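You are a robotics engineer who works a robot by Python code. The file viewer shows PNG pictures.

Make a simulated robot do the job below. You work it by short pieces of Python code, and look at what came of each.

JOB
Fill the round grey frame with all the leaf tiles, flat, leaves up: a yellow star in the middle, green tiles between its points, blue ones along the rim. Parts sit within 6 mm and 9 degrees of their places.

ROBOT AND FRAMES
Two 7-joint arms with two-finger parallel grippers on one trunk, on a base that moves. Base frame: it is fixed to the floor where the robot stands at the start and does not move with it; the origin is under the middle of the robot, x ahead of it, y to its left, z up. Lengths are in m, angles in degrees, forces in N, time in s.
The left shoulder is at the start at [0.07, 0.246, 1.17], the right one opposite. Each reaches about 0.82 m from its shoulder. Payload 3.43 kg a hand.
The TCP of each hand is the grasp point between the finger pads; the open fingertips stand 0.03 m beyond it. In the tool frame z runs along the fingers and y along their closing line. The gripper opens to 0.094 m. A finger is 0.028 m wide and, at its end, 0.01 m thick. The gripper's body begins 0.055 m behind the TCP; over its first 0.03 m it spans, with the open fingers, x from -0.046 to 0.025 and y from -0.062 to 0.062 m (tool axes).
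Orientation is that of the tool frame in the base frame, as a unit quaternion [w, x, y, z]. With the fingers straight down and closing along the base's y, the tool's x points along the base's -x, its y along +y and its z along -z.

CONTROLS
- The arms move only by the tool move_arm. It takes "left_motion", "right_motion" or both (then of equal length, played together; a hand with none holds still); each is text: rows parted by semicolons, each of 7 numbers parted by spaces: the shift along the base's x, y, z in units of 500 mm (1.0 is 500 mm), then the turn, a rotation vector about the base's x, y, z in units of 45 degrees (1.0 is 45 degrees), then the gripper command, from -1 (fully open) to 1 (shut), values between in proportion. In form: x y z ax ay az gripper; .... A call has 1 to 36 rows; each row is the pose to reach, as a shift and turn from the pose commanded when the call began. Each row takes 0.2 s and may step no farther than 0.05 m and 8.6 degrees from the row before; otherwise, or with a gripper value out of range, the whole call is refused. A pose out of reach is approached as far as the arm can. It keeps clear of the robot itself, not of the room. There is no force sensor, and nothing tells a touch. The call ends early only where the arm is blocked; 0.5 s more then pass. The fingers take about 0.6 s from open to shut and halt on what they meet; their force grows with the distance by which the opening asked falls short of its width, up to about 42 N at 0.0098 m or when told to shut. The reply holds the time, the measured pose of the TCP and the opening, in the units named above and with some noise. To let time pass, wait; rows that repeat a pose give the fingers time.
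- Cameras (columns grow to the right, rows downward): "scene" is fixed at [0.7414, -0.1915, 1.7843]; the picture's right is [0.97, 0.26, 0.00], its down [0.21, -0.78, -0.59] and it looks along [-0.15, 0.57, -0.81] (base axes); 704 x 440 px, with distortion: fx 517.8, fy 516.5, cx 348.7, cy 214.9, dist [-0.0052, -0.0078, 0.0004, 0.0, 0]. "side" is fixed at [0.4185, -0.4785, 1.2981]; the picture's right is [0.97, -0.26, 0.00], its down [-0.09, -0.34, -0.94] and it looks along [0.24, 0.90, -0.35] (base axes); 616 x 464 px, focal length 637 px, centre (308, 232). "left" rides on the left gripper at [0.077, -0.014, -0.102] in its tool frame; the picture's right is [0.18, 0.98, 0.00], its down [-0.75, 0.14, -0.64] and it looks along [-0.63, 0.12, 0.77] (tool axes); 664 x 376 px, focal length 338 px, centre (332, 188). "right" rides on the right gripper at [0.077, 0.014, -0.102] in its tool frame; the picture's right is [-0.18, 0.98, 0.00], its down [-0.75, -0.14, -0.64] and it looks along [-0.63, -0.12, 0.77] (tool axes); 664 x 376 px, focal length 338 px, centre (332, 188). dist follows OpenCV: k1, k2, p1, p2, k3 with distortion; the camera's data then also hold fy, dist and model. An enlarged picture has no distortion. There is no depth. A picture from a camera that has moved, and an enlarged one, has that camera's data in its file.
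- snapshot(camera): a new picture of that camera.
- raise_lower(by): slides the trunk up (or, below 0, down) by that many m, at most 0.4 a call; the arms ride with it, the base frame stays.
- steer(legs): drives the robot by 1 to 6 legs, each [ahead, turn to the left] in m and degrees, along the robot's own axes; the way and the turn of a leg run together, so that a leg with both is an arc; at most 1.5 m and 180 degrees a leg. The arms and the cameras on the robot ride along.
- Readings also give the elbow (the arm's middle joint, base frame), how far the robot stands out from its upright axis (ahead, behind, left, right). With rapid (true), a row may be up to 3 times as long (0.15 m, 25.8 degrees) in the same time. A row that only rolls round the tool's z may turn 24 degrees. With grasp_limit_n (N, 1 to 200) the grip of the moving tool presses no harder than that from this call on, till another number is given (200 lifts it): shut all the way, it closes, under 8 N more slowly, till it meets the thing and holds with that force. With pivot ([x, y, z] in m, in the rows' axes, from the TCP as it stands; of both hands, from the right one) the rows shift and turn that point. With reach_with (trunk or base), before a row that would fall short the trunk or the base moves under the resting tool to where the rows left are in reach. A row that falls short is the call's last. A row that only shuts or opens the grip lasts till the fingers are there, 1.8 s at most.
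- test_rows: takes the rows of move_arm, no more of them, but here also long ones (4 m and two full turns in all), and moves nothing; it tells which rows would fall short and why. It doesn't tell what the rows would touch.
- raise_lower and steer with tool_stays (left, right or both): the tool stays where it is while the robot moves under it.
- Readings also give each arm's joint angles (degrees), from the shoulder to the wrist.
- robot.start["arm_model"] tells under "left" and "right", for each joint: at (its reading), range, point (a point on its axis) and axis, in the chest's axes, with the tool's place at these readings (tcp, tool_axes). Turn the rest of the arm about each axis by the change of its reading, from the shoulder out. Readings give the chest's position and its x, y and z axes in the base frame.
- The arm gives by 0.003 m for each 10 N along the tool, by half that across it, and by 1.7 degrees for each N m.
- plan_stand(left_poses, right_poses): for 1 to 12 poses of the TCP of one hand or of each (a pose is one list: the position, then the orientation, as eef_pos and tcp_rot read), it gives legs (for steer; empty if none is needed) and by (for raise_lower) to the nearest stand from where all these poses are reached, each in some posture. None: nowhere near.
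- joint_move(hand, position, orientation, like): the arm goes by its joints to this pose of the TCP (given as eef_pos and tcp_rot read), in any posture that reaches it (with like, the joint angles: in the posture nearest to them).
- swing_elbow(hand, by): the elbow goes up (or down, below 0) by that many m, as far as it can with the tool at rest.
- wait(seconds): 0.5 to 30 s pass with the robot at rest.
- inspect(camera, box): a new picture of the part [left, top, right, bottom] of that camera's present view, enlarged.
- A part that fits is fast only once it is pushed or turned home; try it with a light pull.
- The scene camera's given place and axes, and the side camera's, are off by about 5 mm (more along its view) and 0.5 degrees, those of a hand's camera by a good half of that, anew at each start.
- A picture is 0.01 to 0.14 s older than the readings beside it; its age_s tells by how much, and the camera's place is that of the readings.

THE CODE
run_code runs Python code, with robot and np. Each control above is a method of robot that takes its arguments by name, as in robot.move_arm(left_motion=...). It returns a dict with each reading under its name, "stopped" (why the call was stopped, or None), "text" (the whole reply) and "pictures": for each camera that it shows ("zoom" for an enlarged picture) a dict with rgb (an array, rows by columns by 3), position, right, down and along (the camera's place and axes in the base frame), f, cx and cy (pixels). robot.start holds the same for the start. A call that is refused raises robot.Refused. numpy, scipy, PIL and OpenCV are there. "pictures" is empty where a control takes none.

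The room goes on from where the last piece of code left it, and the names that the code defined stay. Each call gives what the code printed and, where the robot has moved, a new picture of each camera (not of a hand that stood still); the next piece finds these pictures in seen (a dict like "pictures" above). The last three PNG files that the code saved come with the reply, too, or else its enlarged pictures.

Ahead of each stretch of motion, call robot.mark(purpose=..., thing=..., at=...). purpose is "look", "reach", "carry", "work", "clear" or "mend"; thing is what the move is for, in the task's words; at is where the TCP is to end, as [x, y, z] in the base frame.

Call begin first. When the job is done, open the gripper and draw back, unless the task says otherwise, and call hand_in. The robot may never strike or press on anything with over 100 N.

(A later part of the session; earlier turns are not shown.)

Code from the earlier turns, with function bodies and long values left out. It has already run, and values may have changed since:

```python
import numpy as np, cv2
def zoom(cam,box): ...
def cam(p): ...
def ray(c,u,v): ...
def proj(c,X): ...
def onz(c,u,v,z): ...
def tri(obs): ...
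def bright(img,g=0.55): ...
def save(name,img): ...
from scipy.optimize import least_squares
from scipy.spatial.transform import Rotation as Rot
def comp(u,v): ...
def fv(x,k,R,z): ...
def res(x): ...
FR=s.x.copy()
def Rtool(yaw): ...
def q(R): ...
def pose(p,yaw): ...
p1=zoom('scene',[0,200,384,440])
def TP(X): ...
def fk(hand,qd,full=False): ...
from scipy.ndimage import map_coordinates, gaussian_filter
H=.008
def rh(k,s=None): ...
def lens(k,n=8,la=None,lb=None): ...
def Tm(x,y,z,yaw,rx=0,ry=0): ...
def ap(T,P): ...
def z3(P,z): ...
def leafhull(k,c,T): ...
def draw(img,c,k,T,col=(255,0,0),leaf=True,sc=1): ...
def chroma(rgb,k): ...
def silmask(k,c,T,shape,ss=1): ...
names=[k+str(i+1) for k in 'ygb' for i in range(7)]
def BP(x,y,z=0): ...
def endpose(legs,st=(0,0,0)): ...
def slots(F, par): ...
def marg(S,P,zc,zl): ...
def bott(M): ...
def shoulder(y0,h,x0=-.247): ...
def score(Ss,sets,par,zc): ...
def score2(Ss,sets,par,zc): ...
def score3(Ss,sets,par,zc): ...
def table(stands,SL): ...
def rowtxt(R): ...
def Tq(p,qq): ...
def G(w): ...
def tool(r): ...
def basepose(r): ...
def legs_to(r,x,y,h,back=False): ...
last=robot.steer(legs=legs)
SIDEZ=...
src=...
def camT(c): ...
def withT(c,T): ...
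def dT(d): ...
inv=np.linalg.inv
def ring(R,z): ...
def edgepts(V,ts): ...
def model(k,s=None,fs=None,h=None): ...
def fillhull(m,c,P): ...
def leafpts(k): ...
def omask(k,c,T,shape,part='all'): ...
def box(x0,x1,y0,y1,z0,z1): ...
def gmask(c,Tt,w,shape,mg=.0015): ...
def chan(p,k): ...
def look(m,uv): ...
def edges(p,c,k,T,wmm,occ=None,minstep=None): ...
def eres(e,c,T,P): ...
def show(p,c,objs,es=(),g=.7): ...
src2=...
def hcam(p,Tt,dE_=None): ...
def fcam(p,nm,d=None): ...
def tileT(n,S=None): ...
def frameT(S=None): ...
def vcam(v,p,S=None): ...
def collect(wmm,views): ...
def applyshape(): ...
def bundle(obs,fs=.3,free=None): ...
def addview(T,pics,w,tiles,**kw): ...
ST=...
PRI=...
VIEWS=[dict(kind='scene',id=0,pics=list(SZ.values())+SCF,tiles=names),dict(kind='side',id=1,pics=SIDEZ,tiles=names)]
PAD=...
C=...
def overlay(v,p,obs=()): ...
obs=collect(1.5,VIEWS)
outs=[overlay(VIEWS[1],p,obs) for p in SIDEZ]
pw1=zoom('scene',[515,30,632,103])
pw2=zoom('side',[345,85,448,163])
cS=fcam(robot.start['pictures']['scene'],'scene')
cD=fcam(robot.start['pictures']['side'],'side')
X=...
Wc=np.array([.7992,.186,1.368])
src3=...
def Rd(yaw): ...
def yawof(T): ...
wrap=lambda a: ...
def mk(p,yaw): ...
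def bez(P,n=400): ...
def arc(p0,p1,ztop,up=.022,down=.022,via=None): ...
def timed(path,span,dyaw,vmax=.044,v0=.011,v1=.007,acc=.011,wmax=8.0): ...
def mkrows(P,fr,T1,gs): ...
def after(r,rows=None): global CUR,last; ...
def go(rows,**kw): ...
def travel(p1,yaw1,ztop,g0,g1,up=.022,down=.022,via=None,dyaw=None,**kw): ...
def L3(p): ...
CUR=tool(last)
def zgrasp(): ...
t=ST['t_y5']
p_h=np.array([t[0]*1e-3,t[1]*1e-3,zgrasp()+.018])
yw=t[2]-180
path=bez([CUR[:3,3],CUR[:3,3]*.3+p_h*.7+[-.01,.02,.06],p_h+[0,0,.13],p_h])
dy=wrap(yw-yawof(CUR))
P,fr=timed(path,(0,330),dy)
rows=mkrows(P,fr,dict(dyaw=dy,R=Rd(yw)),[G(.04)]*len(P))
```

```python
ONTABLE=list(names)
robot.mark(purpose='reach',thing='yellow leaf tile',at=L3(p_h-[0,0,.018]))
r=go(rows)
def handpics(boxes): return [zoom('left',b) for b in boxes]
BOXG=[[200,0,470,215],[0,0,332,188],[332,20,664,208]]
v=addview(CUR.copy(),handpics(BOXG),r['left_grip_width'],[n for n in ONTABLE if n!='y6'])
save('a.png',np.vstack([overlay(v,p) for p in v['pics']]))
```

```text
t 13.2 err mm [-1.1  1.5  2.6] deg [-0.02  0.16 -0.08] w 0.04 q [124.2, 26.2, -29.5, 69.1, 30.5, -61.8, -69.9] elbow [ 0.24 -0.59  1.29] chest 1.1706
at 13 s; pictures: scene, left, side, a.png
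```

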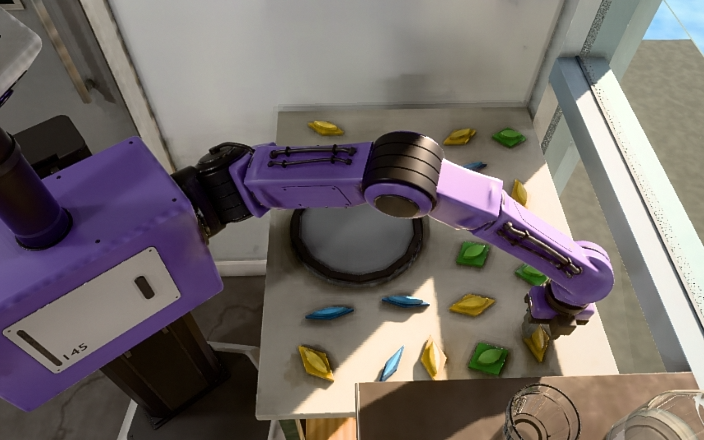

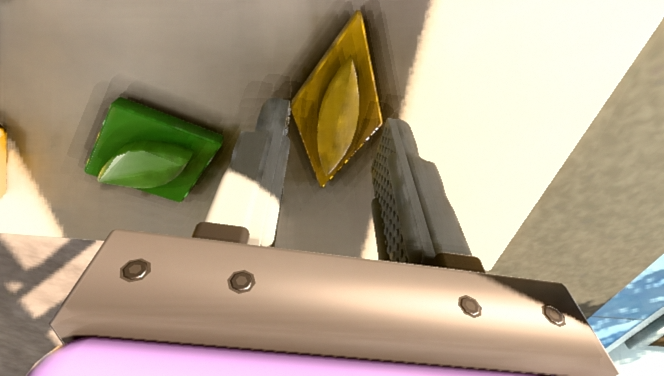

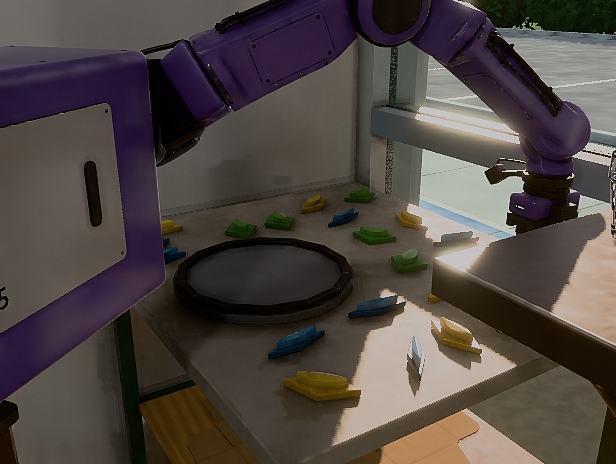

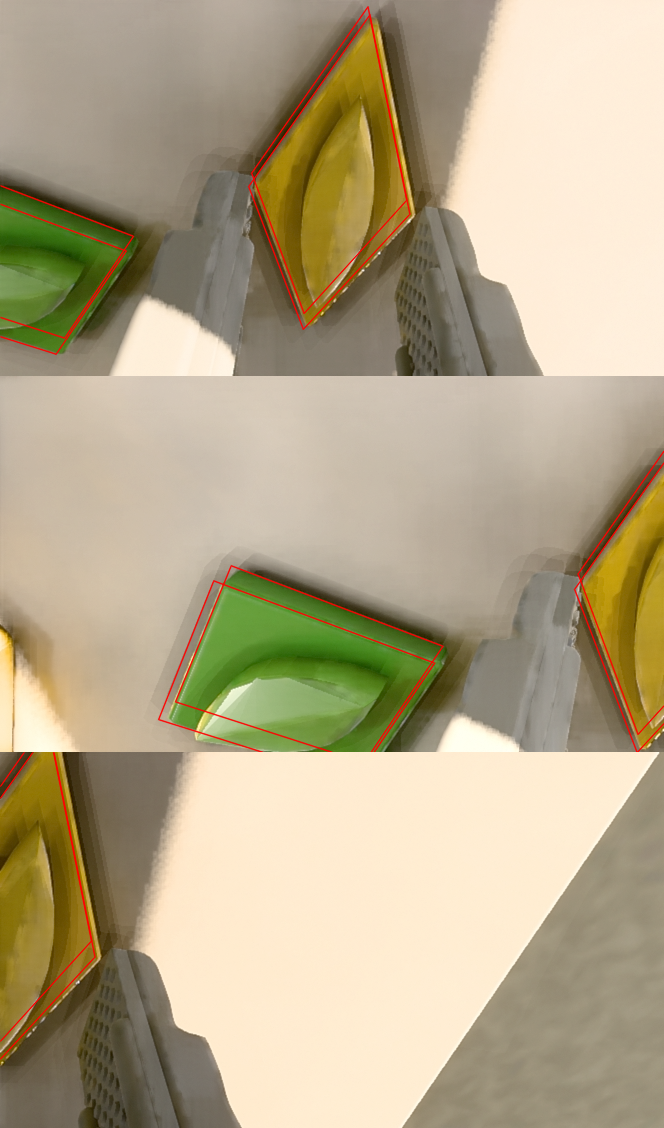

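```python
CUR=tool(last);v['T']=CUR.copy()
PRI['v4']=(np.zeros(6),np.array([1,1,1,.15,.15,.15]))
for vv in VIEWS[:5]: vv['tiles']=[n for n in vv['tiles'] if n!='y6']
v['pics']=[zoom('left',[240,0,440,200]),zoom('left',[60,80,290,215]),zoom('left',[260,0,430,96]),zoom('left',[260,96,430,192])]
def recal(seq=((3,.6),(1.5,.3)),pr=True):
    global C,obs
    for wmm,fs in seq: obs=collect(wmm,VIEWS);C,med=bundle(obs,fs)
    if pr:
        print('med',round(med,3))
        for k in ST:
            if not k.startswith('t_') and not(k[0]=='v' and int(k[1:])<len(VIEWS)-3): print(k,ST[k].round(2),C[k].round(2))
recal()
def vT(v): return v['T']@dT(ST['v%d'%v['id']])
D=inv(vT(v))@tileT('y5');print('tile in tool',D[:3,3]*1e3,wrap(yawof(vT(v))-ST['t_y5'][2]+180))
pq=zoom('left',[350,105,460,167]);pq2=zoom('left',[235,85,345,147])
def tipsdraw(p,w):
    im=bright(p['rgb'],.7).copy();c=hcam(p,np.eye(4))
    for s in(-1,1):
        P=np.array([[.014,s*w/2,0],[.014,s*w/2,.03],[-.014,s*w/2,.03],[-.014,s*w/2,0]]);cv2.polylines(im,[np.round((proj(c,P)-.5)*16).astype(np.int32)],False,(255,0,0),1,cv2.LINE_AA,4)
    return im
save('a.png',np.vstack([np.hstack([overlay(v,p,obs) for p in v['pics'][2:]]),np.hstack([tipsdraw(pq2,.04),tipsdraw(pq,.04)])]))
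```

```text
med 0.165
dE [-0.95 -1.8   4.25  0.12  0.03 -0.  ] [0.31 0.5  0.56 0.11 0.09 0.1 ]
scene [5.49 3.58 1.24 0.09 0.07 0.04] [1.8  1.68 1.09 0.08 0.1  0.08]
side [-0.51  1.29 -3.29 -0.15  0.41  0.26] [1.45 0.98 1.21 0.03 0.09 0.04]
z [859.05 874.08] [0.76 0.76]
F [598.7  429.84 106.72] [0.59 0.51 0.23]
s [51.99 52.72 50.  ] [0.18 0.15 0.31]
h [8.46] [0.15]
fs [139.64 125.63 124.42   7.93] [0.2  0.21 0.18 0.2 ]
v3 [-0.23 -0.23  0.42 -0.05  0.    0.02] [0.42 0.43 0.38 0.08 0.09 0.08]
v4 [ 0.38 -0.18 -0.28 -0.   -0.03  0.  ] [0.75 0.67 0.78 0.11 0.12 0.1 ]
v5 [ 0.09 -0.01 -0.04 -0.05 -0.   -0.02] [0.46 0.48 0.43 0.11 0.12 0.1 ]
tile in tool [-2.6234  2.4251 61.3901] 0.6929177069088723
at 13 s; pictures: a.png
```

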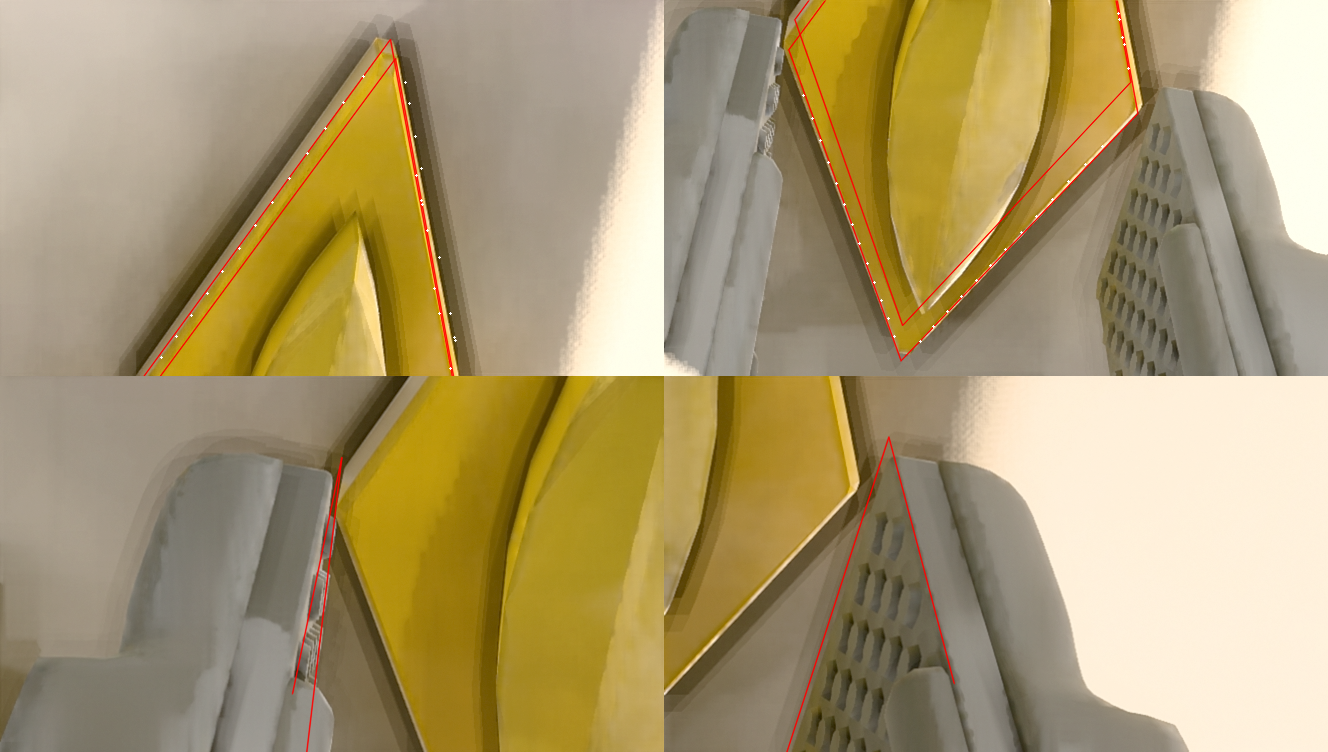

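```python
p=v['pics'][2];f=p['rgb'].astype(np.float32)
def nz(a): return np.clip((a-np.percentile(a,1))/(np.percentile(a,99)-np.percentile(a,1))*255,0,255).astype(np.uint8)
a1=chroma(p['rgb'],'y');a2=(f[...,0]+f[...,1])/2-f[...,2];a3=a2/(f.sum(2)+150)
lg=np.log(f+15);gm=np.sqrt(sum(gaussian_filter(lg[...,i],1,order=o)**2 for i in range(3) for o in((0,1),(1,0))))
save('a.png',np.vstack([np.hstack([nz(a1),nz(a2)]),np.hstack([nz(a3),nz(gm)])]))
save('b.png',cv2.resize(p['rgb'],None,fx=1.8,fy=1.8,interpolation=cv2.INTER_CUBIC))
```

```text
at 13 s; pictures: a.png, b.png
```

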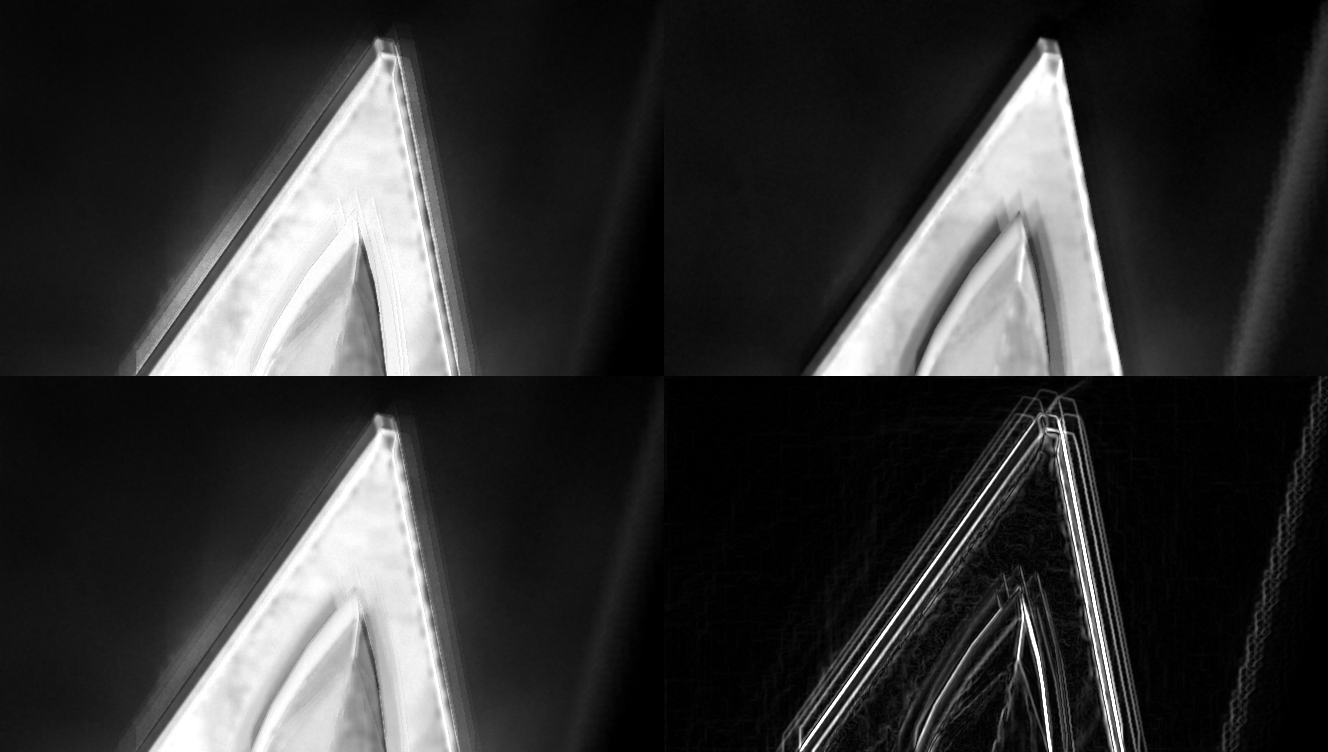

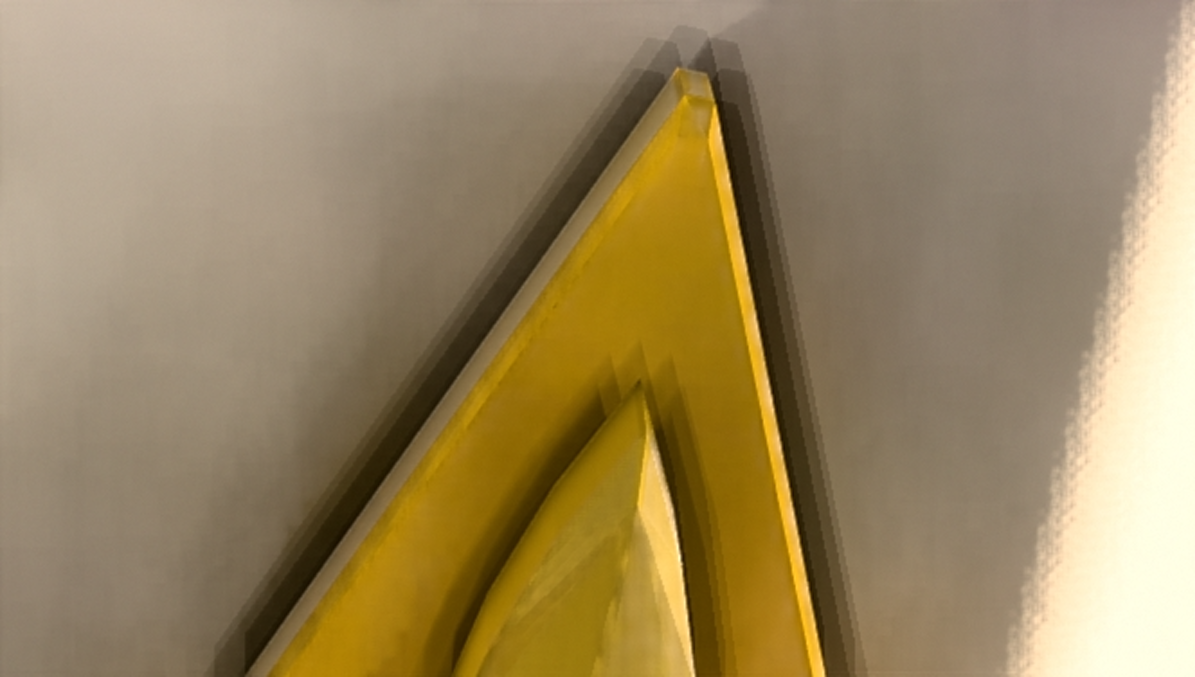

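```python
src=src.replace('''        else: a=chroma(p['rgb'],k)
        p[key]=gaussian_filter(a,1.0)''','''        else:
            f=p['rgb'].astype(np.float32);r,g,b=f[...,0],f[...,1],f[...,2]
            a3={'y':(r+g)/2-b-.6*np.maximum(g-r,0)*2,'g':1.3*(g-np.maximum(r,b)),'b':1.2*(b-r)}[k]/(f.sum(2)+150)
            a=.25*np.log({'y':r,'g':g,'b':b}[k]+15)+.3*a3;p[key+'2']=gaussian_filter(.55*a3,1.0)
        p[key]=gaussian_filter(a,1.0)''').replace("key='_ch'+k","key='_cc'+k")
src=src.replace('''    pr=0
    for o in(-2,0,2):
        S=uv[idx,None]+n[idx,None]*ds[None,:,None]+t[idx,None]*o
        pr=pr+map_coordinates(ch,[S[...,1]-.5,S[...,0]-.5],order=1,mode='nearest')/3
    g=pr[:,:-2]-pr[:,2:];dm=ds[1:-1]''','''    gs=[]
    for ch in([ch] if k=='F' else [ch,p['_cc'+k+'2']]):
        pr=0
        for o in(-2,0,2):
            S=uv[idx,None]+n[idx,None]*ds[None,:,None]+t[idx,None]*o
            pr=pr+map_coordinates(ch,[S[...,1]-.5,S[...,0]-.5],order=1,mode='nearest')/3
        gs.append(pr[:,:-2]-pr[:,2:])
    g=np.max(gs,0);dm=ds[1:-1]''').replace("{'F':.018,'y':.018,'g':.014,'b':.012}","{'F':.018,'y':.012,'g':.012,'b':.012}")
exec(src);applyshape()
src2=src2.replace("a,b=proj(c,np.array([A,B]))","a,b=proj(c,np.array([A,B])+np.array([0,np.sign(A[1])*S['pad'][0]*1e-3,0]))")
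exec(src2)
ST['pad']=np.array([.3]);PRI['pad']=(np.array([0.]),np.array([1.]))
PAD+=[(pq,[.014,.02,.03],[-.014,.02,.03],(228,92),.25),(pq,[.014,.02,.03],[-.014,.02,.03],(137,364),.25),(pq2,[.014,-.02,.03],[-.014,-.02,.03],(333,102),.3)]
recal()
D=inv(vT(v))@tileT('y5');print('tile in tool',D[:3,3]*1e3,wrap(yawof(vT(v))-ST['t_y5'][2]+180))
for kind in('scene','side','hand'):
    for k in 'Fygb':
        rr=[eres(e,vcam(vv,p),frameT() if n=='F' else tileT(n),model(k)[0]) for vv,p,n,e in obs if vv['kind']==kind and n[0]==k]
        if rr: rr=np.concatenate(rr);print(kind,k,len(rr),np.median(rr).round(2),np.median(np.abs(rr)).round(2))
save('a.png',np.vstack([np.hstack([overlay(v,p,obs) for p in v['pics'][2:]]),np.hstack([overlay(v,v['pics'][1],obs),tipsdraw(pq,.04+ST['pad'][0]*2e-3)])]))
```

```text
med 0.137
dE [-1.52 -1.06  1.44  0.15  0.18 -0.03] [0.28 0.55 1.07 0.11 0.09 0.1 ]
scene [ 6.09  2.36 -0.4   0.15 -0.03 -0.06] [1.76 1.72 1.27 0.08 0.1  0.08]
side [ 0.6  -1.58 -4.   -0.18  0.25  0.2 ] [1.44 1.21 1.24 0.03 0.09 0.04]
z [862.17 876.58] [1.09 1.09]
F [597.19 430.5  106.83] [0.68 0.5  0.23]
s [53.48 53.61 51.45] [0.16 0.15 0.3 ]
h [7.68] [0.14]
fs [139.66 125.67 124.43   7.91] [0.19 0.21 0.18 0.19]
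v3 [-0.08 -0.08  0.06 -0.03 -0.01 -0.05] [0.42 0.43 0.37 0.08 0.09 0.08]
v4 [ 0.09 -0.31 -0.36 -0.03  0.01  0.07] [0.73 0.65 0.76 0.11 0.12 0.09]
v5 [ 0.07 -0.07  0.06  0.    0.    0.04] [0.46 0.48 0.43 0.11 0.12 0.1 ]
pad [1.05] [0.28]
tile in tool [-0.617   1.8683 58.1651] 0.05721922151428771
scene F 671 -0.03 0.18
scene y 300 0.04 0.09
scene g 420 0.02 0.13
scene b 263 -0.02 0.1
side F 416 0.0 0.1
side y 135 -0.05 0.22
side g 214 0.01 0.09
side b 144 0.02 0.15
hand F 524 -0.04 0.21
hand y 371 0.01 0.08
hand g 312 0.05 0.16
hand b 646 0.1 0.26
at 13 s; pictures: a.png
```

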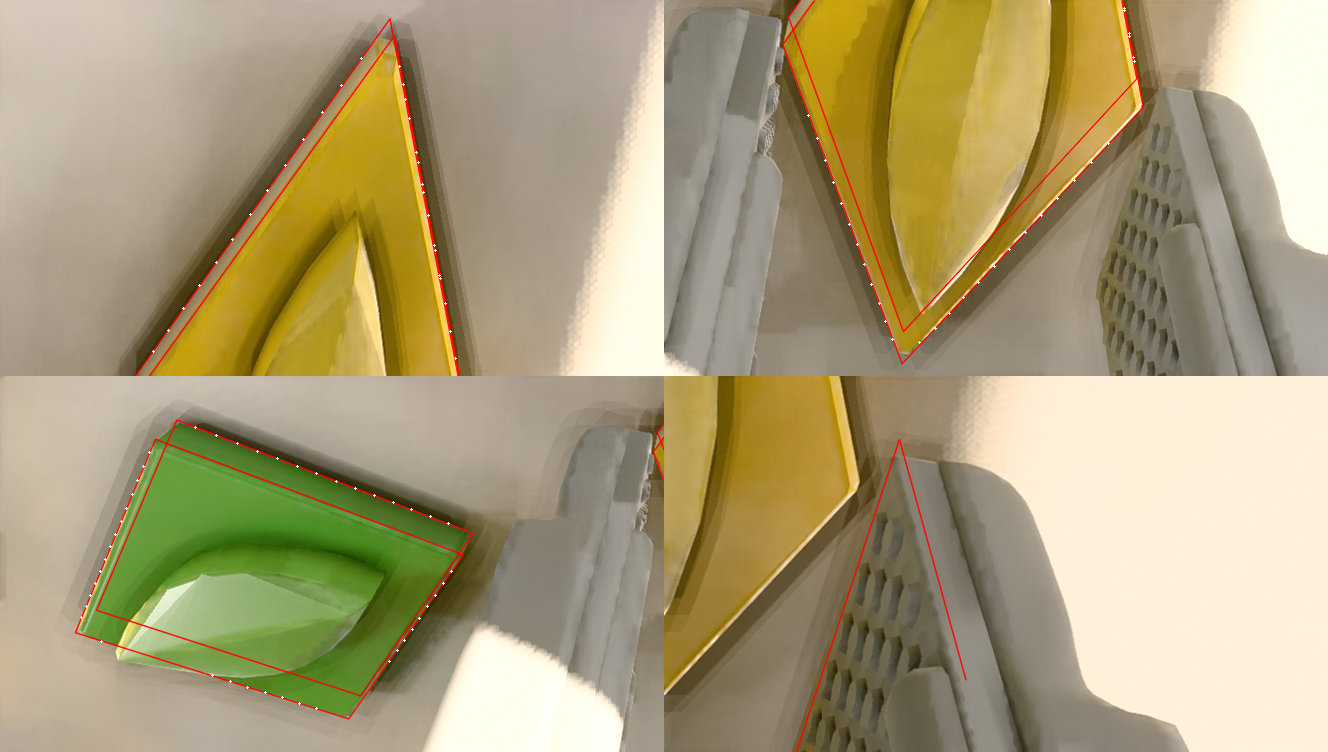

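```python
src4=r'''
def small(Dt,fr,gs):
    """Dt: wanted tool pose in the present tool frame; rows for fractions fr (sideways part done early)"""
    dp=CUR[:3,:3]@Dt[:3,3];rv=CUR[:3,:3]@np.degrees(Rot.from_matrix(Dt[:3,:3]).as_rotvec());rows=[]
    for f,g in zip(fr,gs):
        a,b=f if isinstance(f,tuple) else (min(1,2*f),f)
        rows.append([dp[0]*a/.5,dp[1]*a/.5,dp[2]*b/.5]+list(rv*a/45)+[g])
    return rows
'''
exec(src4)
Tg=mk([ST['t_y5'][0]*1e-3,ST['t_y5'][1]*1e-3,ST['z'][0]*1e-3+H+.001+.03],ST['t_y5'][2]-180)
Dt=inv(vT(v))@Tg;print(Dt[:3,3]*1e3,np.degrees(Rot.from_matrix(Dt[:3,:3]).as_rotvec()))
rows=small(Dt,[.4,.75,.94,1,1],[G(.04)]*4+[1])
r=go(rows,grasp_limit_n=15)
pg=[zoom('left',[250,0,430,180]),zoom('left',[260,70,430,166])]
save('a.png',np.vstack([bright(p['rgb'],.75) for p in pg]))
```

```text
[-0.6045  1.7589 19.4841] [-0.1621 -0.0183  0.0572]
t 16.3 err mm [ 1.7 -0.5 -0.3] deg [-0.02  0.16  0.06] w 0.0173 q [121.0, 27.2, -27.9, 67.2, 30.4, -60.3, -70.3] elbow [ 0.25 -0.59  1.28] chest 1.1706
at 16 s; pictures: scene, left, side, a.png
```

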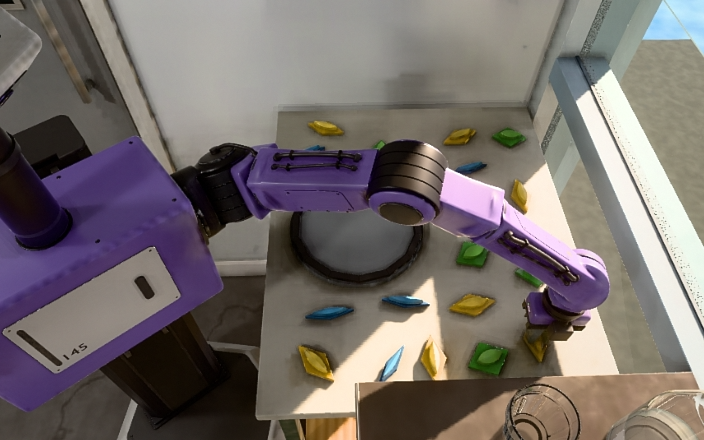

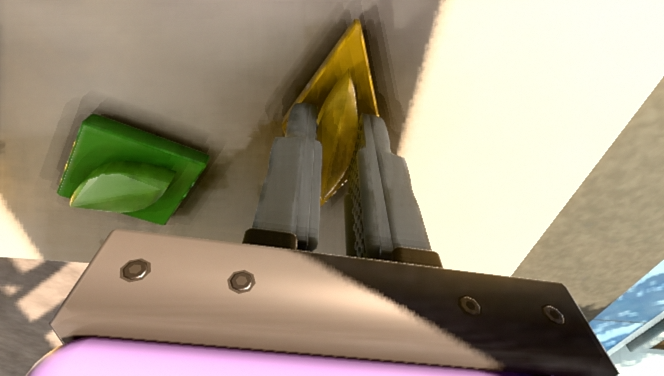

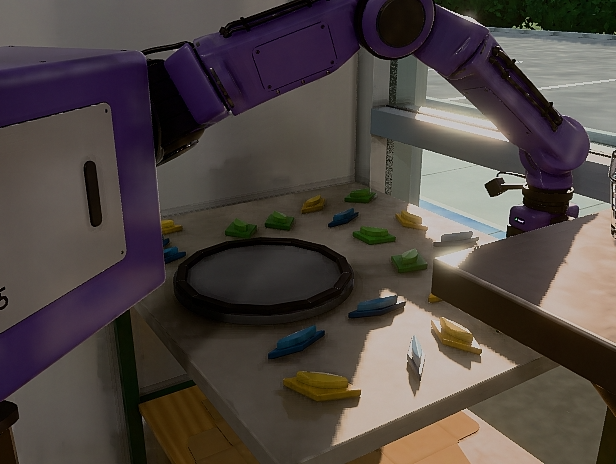

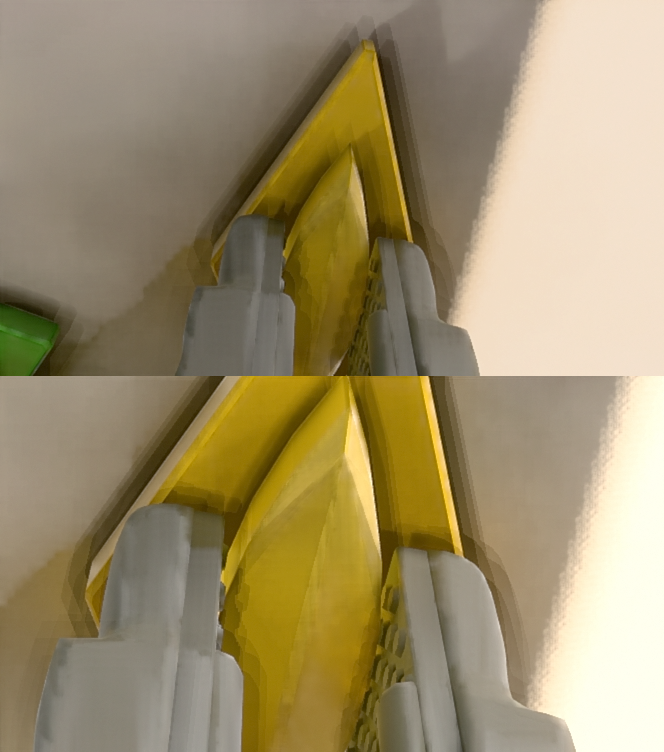

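```python
src5=r'''
def fit(pics,Tt,w,objs,apply,x0,sig,seq=((3,.6),(1.5,.3),(1.,.2)),extra_occ=None,mg=.0012):
    """objs: list of (kind,T). apply(x)->(tool pose, list of object poses). Gaussian prior sig about x0."""
    x=np.array(x0,float);sig=np.array(sig,float)
    for wmm,fs in seq:
        Tt_,Ts=apply(x);ob=[]
        for p in pics:
            c=hcam(p,Tt_);occ=gmask(c,Tt_,w,p['rgb'].shape,mg)
            for j,(k,_) in enumerate(objs):
                o2=occ if extra_occ is None else occ|extra_occ(p,c,Tt_,j)
                e=edges(p,c,k,Ts[j],wmm,o2)
                if e is not None: ob.append((p,j,e))
        if not ob: raise RuntimeError('no edges')
        M={k:model(k)[0] for k,_ in objs}
        def rs(x):
            Tt_,Ts=apply(x);return np.concatenate([eres(e,hcam(p,Tt_),Ts[j],M[objs[j][0]]) for p,j,e in ob])
        for it in range(2):
            r0=rs(x);J=np.array([(rs(x+d*.01)-r0)/.01 for d in np.eye(len(x))]).T;dx=np.zeros(len(x))
            for i in range(8):
                rr=r0+J@dx;wt=1/(1+(rr/(fs*(3 if i<2 and it==0 else 1)))**2)/.35**2
                A=J.T@(J*wt[:,None])+np.diag(1/sig**2);dx=-np.linalg.solve(A,J.T@(wt*r0)+(x-x0)/sig**2)
            x=x+dx
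    r=rs(x);return x,np.sqrt(np.diag(inv(A))),ob,r
def fit_cam(pics,Tt,w,objs,sig=(1,1,1,.15,.15,.15),**kw):
    x,sd,ob,r=fit(pics,Tt,w,objs,lambda x:(Tt@dT(x),[T for k,T in objs]),np.zeros(6),sig,**kw);return Tt@dT(x),x,sd,ob,r
def fit_tile(pics,Tt,w,k,T,sig=(3,3,.01,.01,.01,4),**kw):
    x,sd,ob,r=fit(pics,Tt,w,[(k,T)],lambda x:(Tt,[T@dT(x)]),np.zeros(6),sig,**kw);return T@dT(x),x,sd,ob,r
def pd6(T): return np.r_[T[:3,3]*1e3,np.degrees(Rot.from_matrix(T[:3,:3]).as_rotvec())].round(2)
def stat(r): return 'n %d med %.2f in %.2f'%(len(r),np.median(np.abs(r)),np.mean(np.abs(r)<.4))
'''
exec(src5)
pg7=zoom('left',[40,100,240,235])
Tpred=vT(v)@Dt
Tc,x,sd,ob,rr=fit_cam([pg7],Tpred,.0173,[('g',tileT('g7'))],sig=(2,2,2,.15,.15,.15));print('actual-commanded',x.round(2),sd.round(2),stat(rr),' reading-commanded',pd6(inv(Tpred)@tool(last)))
pt=[zoom('left',[270,10,400,130])]
Ty,x,sd,ob2,rr=fit_tile(pt,Tc,.0173,'y',tileT('y5'));print('tile moved',x.round(2),sd.round(2),stat(rr))
FLIP=np.diag([-1.,1,-1,1])
def canon(Tin):  # tile in tool, with its x toward tool -x
    return Tin if Tin[0,0]<0 else Tin@np.diag([-1.,-1,1,1])
HELD=canon(inv(Tc)@Ty);print('in hand',pd6(HELD@FLIP))
save('a.png',np.vstack([show(pg7,hcam(pg7,Tc),[('g',tileT('g7'))],[e for p,j,e in ob]),show(pt[0],hcam(pt[0],Tc),[('y',Ty)],[e for p,j,e in ob2])]))
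```

```text
actual-commanded [-0.81  0.03  0.9  -0.01 -0.    0.  ] [0.37 0.22 0.45 0.14 0.15 0.13] n 37 med 0.02 in 1.00  reading-commanded [-0.93  1.62  0.25  0.16  0.02 -0.09]
tile moved [-0.46  0.18  0.   -0.   -0.   -0.04] [0.15 0.16 0.01 0.01 0.01 0.34] n 31 med 0.05 in 1.00
in hand [ 0.35 -0.22 37.78  0.01  0.    0.03]
at 16 s; pictures: a.png
```

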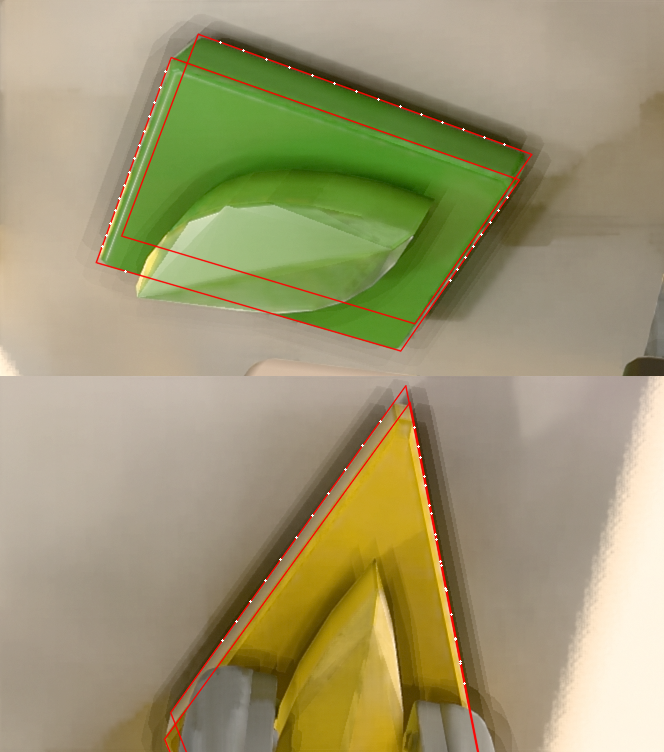

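```python
for vv in VIEWS[2:]: PRI['v%d'%vv['id']]=(np.zeros(6),np.array([.8,.8,.8,.13,.13,.13]))
CUR=Tc.copy();ONTABLE.remove('y5')
SN=.05505;FA0=FR[2]
def slotT(n,yaw_hint):
    f=ST['F'];s=slots([f[0]*1e-3,f[1]*1e-3,np.radians(f[2])],0)[n]
    a=s[2]+180*np.round((yaw_hint-s[2])/180);return Tm(s[0],s[1],ST['z'][1]*1e-3,a)
def up(T,dz): T=T.copy();T[2,3]+=dz;return T
def carry_rows(sl,yaw_tab,hov=.012,ztop=.968,via=None,**kw):
    Ts=slotT(sl,yaw_tab+16.6);Tt=up(Ts,hov)@inv(HELD);y1=yawof(Tt);y0=yawof(CUR)
    rows=travel(Tt[:3,3],y1,ztop,1,1,up=.02,down=.016,via=via,**kw);return Ts,Tt,rows
Ts,Tt,rows=carry_rows('y5',13);print(len(rows),wrap(yawof(Tt)-yawof(CUR)),TP(Tt[:3,3]))
robot.mark(purpose='carry',thing='yellow leaf tile',at=L3(Tt[:3,3]-[0,0,.012]))
r=go(rows)
```

```text
18 106.9050468510386 [ 0.2423 -0.3628  0.9264]
t 20.6 err mm [ 0.7 -0.2  0.9] deg [0.16 0.28 0.07] w 0.0173 q [157.8, 20.5, -77.3, 136.6, 50.9, -29.2, -44.6] elbow [ 0.16 -0.5   1.41] chest 1.1714
at 21 s; pictures: scene, left, side
```

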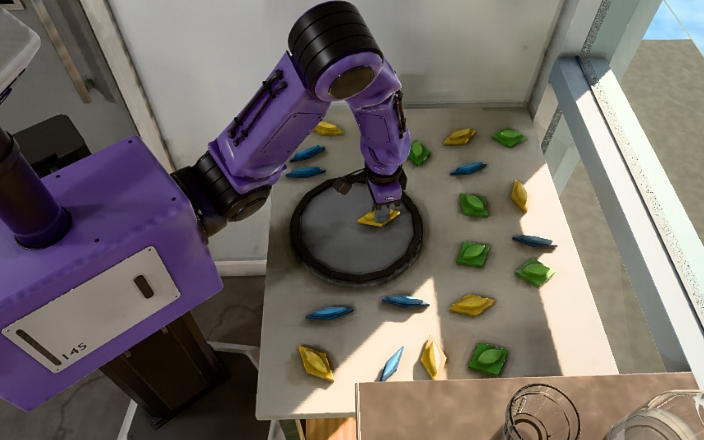

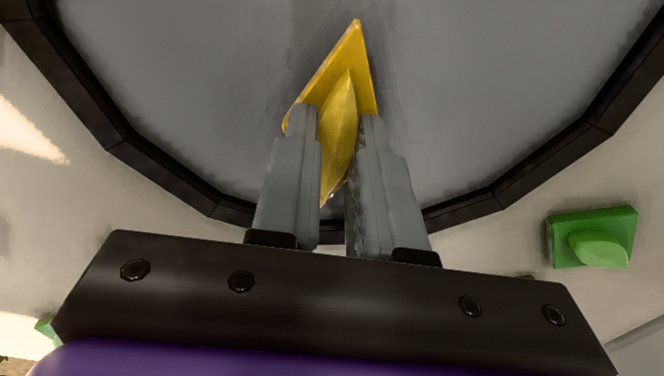

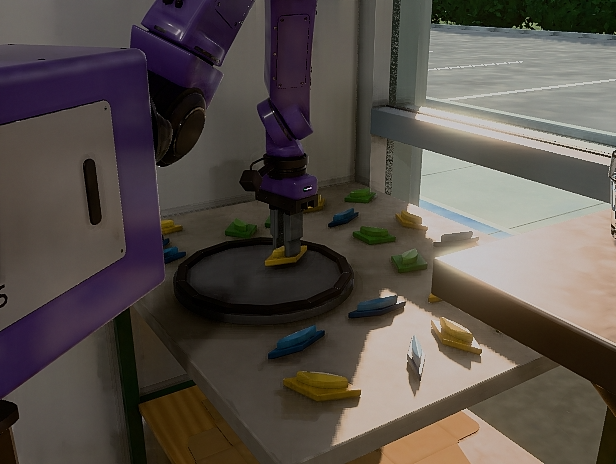

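```python
BOXP=[[0,0,260,147],[60,100,320,247],[404,0,664,147],[400,110,660,275]]
v=addview(CUR.copy(),handpics(BOXP),.0173,['g2'],held=('y',HELD))
PRI['v%d'%v['id']]=(np.zeros(6),np.array([.8,.8,.8,.13,.13,.13]))
recal()
ps=zoom('side',[235,215,338,293]);psc=zoom('scene',[320,180,437,253]);pt=[zoom('left',[270,10,400,130])]
Th=vT(v)@HELD
Th2,x,sd,ob2,rr=fit_tile(pt,vT(v),.0173,'y',Th);print('in-hand shift',x.round(2),stat(rr))
def fit_fixed(pcs,k,T,sig=(3,3,3,.01,.01,4),seq=((2.5,.6),(1.2,.3))):
    x=np.zeros(6);sig=np.array(sig,float);P=model(k)[0]
    for wmm,fs in seq:
        ob=[(p,c,edges(p,c,k,T@dT(x),wmm)) for p,c in pcs];ob=[o for o in ob if o[2] is not None]
        o=least_squares(lambda x:np.r_[np.concatenate([eres(e,c,T@dT(x),P) for p,c,e in ob]),x/sig*.3],x,loss='cauchy',f_scale=fs);x=o.x
    return T@dT(x),x,ob
T3,x,ob3=fit_fixed([(ps,fcam(ps,'side')),(psc,fcam(psc,'scene'))],'y',Th2);print('fixed cams vs hand',x.round(2))
print('slot in tile',pd6(inv(Th2)@slotT('y5',30)))
save('a.png',np.hstack([bright(ps['rgb'],.6)[:442],show(psc,fcam(psc,'scene'),[('y',T3)],[ob3[1][2]])]))
outs=[overlay(v,p,obs) for p in v['pics']];save('b.png',np.vstack([np.hstack([outs[0],outs[2]]),np.hstack([outs[1],outs[3]])]))
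```

```text
med 0.134
dE [-1.51 -0.99  1.53  0.19  0.18 -0.03] [0.29 0.54 0.97 0.1  0.1  0.1 ]
scene [ 6.39  2.62 -0.12  0.16 -0.03 -0.04] [1.76 1.68 1.48 0.08 0.1  0.09]
side [ 0.58 -1.4  -3.81 -0.18  0.26  0.21] [1.57 1.14 1.45 0.03 0.1  0.04]
z [861.95 876.31] [1.07 1.06]
F [597.38 430.63 106.75] [0.67 0.5  0.2 ]
s [53.48 53.61 51.45] [0.16 0.15 0.3 ]
h [7.67] [0.14]
fs [139.71 125.71 124.37   7.96] [0.22 0.23 0.2  0.18]
v4 [-0.03 -0.19 -0.22 -0.02 -0.01  0.07] [0.64 0.59 0.66 0.1  0.1  0.09]
v5 [ 0.07 -0.01  0.21 -0.   -0.    0.04] [0.64 0.68 0.52 0.12 0.13 0.1 ]
pad [1.04] [0.26]
v6 [ 0.46  0.27 -0.12  0.01  0.06 -0.01] [0.55 0.58 0.51 0.11 0.12 0.12]
in-hand shift [ 0.06 -0.   -0.    0.    0.    0.04] n 31 med 0.05 in 1.00
fixed cams vs hand [ 0.48  1.1  -1.75  0.   -0.   -0.04]
slot in tile [  0.5   -0.15 -12.86  -0.12  -0.14  -0.17]
at 21 s; pictures: a.png, b.png
```

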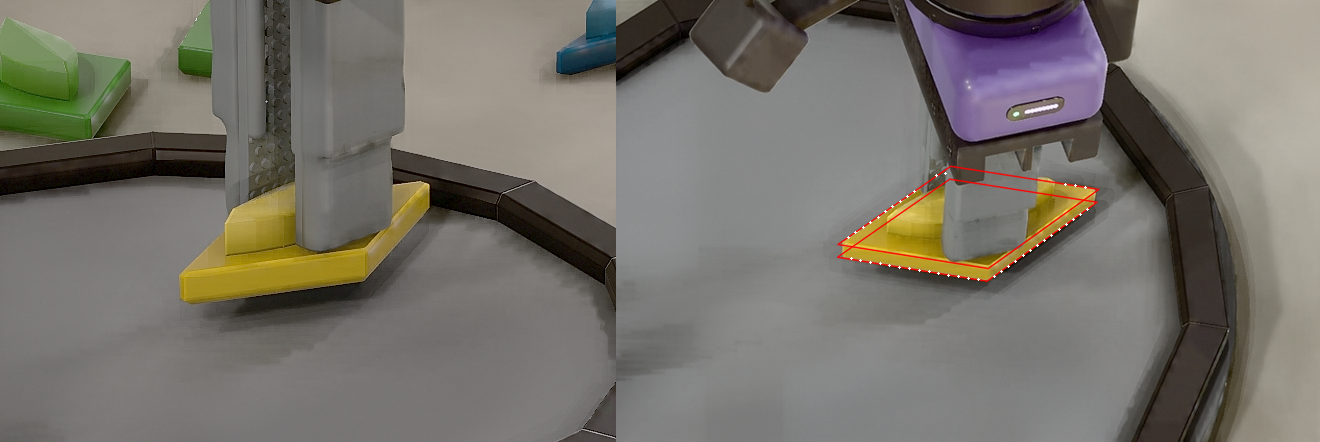

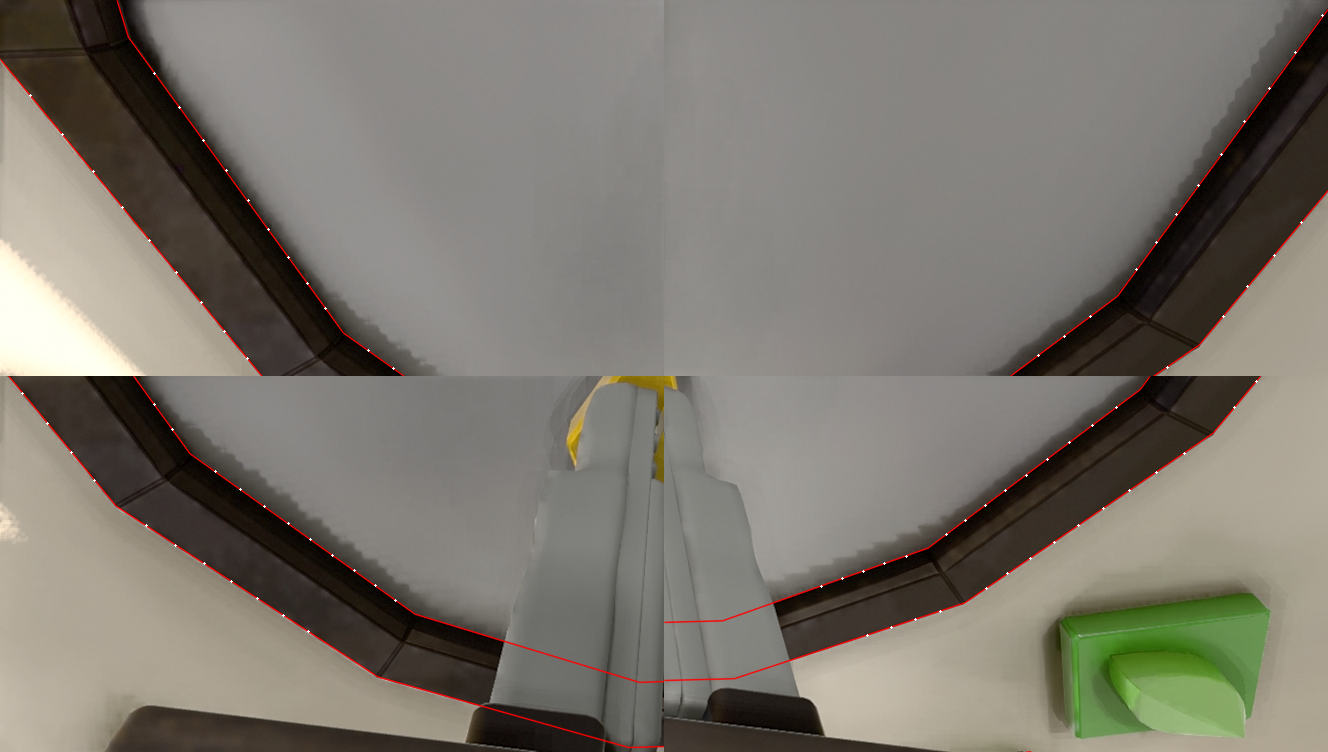

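```python
HELD=inv(vT(v))@Th2;Tv=vT(v);CUR=Tv.copy()
Ts=slotT('y5',30);Dt=inv(Tv)@up(Ts,-.0002)@inv(HELD);print(pd6(Dt))
rows=small(Dt,[.45,.8,1],[1]*3)
r=go(rows)
pics=handpics(BOXP);pt=[zoom('left',[270,10,400,130])]
hm=lambda p,c,Tt,j: cv2.dilate(omask('y',c,Tt@HELD,p['rgb'].shape),np.ones((9,9),np.uint8))
Tc,x,sd,ob,rr=fit_cam(pics,Tv@Dt,.0173,[('F',frameT())],sig=(2,2,2,.15,.15,.15),extra_occ=hm);print('actual-commanded',x.round(2),sd.round(2),stat(rr))
Th2,x,sd,ob2,rr=fit_tile(pt,Tc,.0173,'y',Tc@HELD);print('in-hand shift',x.round(2),stat(rr))
print('tile in slot',pd6(inv(Ts)@Th2))
ps=zoom('side',[235,215,338,293]);psc=zoom('scene',[320,180,437,253])
for nm,p in(('side',ps),('scene',psc)):
    T3,x,ob3=fit_fixed([(p,fcam(p,nm))],'y',Ts,sig=(3,3,.01,.01,.01,4));print(nm,x.round(2));globals()['im_'+nm]=show(p,fcam(p,nm),[('y',T3),('F',frameT())],[ob3[0][2]])
save('a.png',np.hstack([im_side[:442],im_scene]))
```

```text
[-0.41 -0.07 13.06  0.12 -0.14  0.17]
t 21.5 err mm [0.8 1.7 3.3] deg [ 0.19 -0.3   0.16] w 0.0173 q [159.0, 23.1, -76.9, 136.3, 51.0, -25.8, -47.0] elbow [ 0.16 -0.49  1.4 ] chest 1.1716
actual-commanded [-0.85  0.32 -2.07  0.03 -0.08 -0.06] [0.4  0.35 0.15 0.12 0.13 0.13] n 76 med 0.05 in 1.00
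in-hand shift [-0.01  0.01 -0.    0.    0.    0.01] n 31 med 0.04 in 1.00
tile in slot [ 0.9   0.31  1.87 -0.03 -0.08  0.07]
side [ 1.63  2.21  0.    0.    0.   -0.01]
scene [ 1.14  1.62 -0.   -0.    0.    0.26]
at 21 s; pictures: scene, left, side, a.png
```

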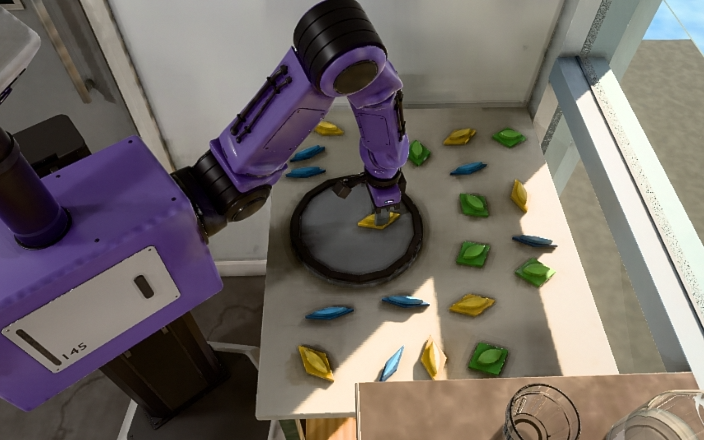

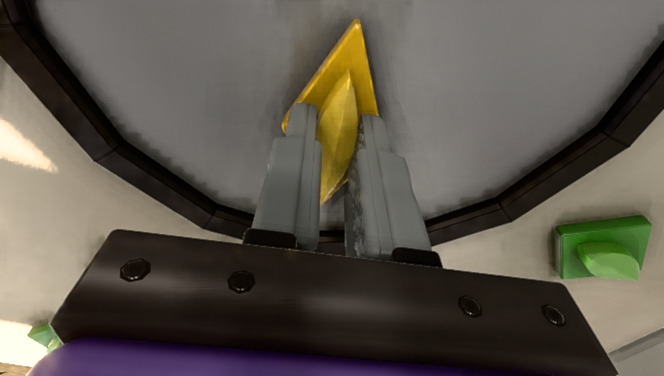

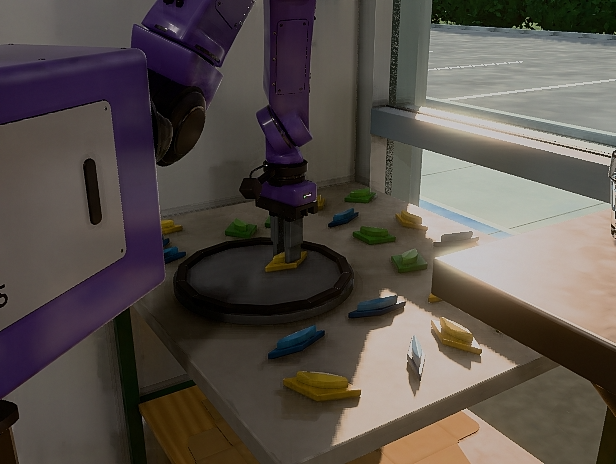

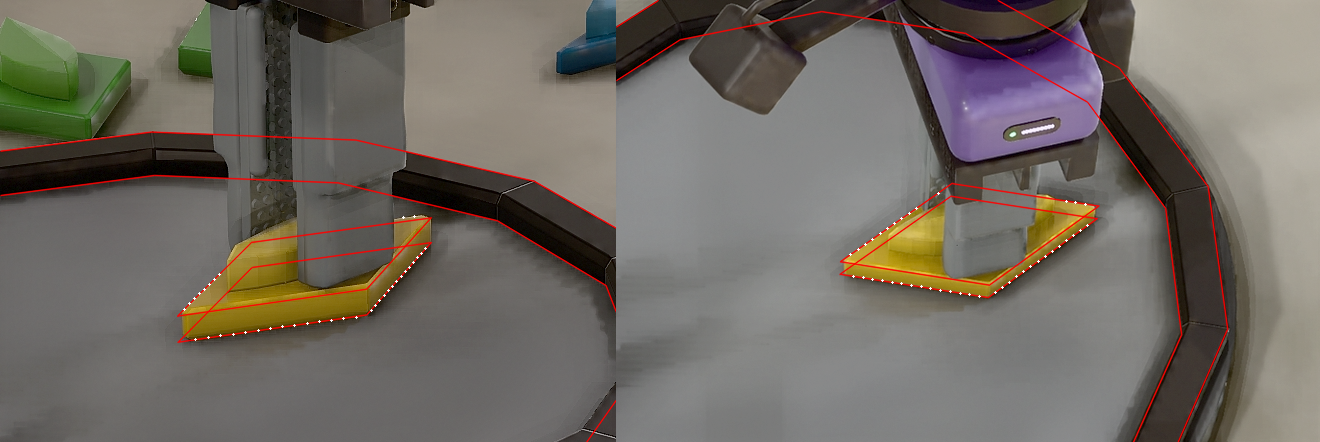

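```python
q1=zoom('left',[300,8,411,71]);q2=zoom('left',[545,212,656,275]);q3=zoom('side',[270,350,373,428]);q4=zoom('side',[245,225,348,303])
def big(im,s): return cv2.resize(im,None,fx=s,fy=s,interpolation=cv2.INTER_CUBIC)
save('a.png',np.vstack([big(bright(q1['rgb'],.8),1.6),big(bright(q2['rgb'],.7),1.6)]))
save('b.png',np.vstack([big(bright(q3['rgb'],.55)[100:320,60:560],2.4),big(bright(q4['rgb'],.55)[110:320,80:580],2.4)]))
pics2=handpics(BOXP)
Tc2,x,sd,ob,rr=fit_cam(pics2,Tv@Dt,.0173,[('F',frameT())],sig=(2,2,2,.15,.15,.15),extra_occ=hm);print('actual-commanded',x.round(2),sd.round(2),stat(rr))
```

```text
actual-commanded [-0.86  0.33 -2.07  0.03 -0.08 -0.06] [0.4  0.35 0.15 0.12 0.13 0.13] n 76 med 0.05 in 1.00
at 21 s; pictures: a.png, b.png
```

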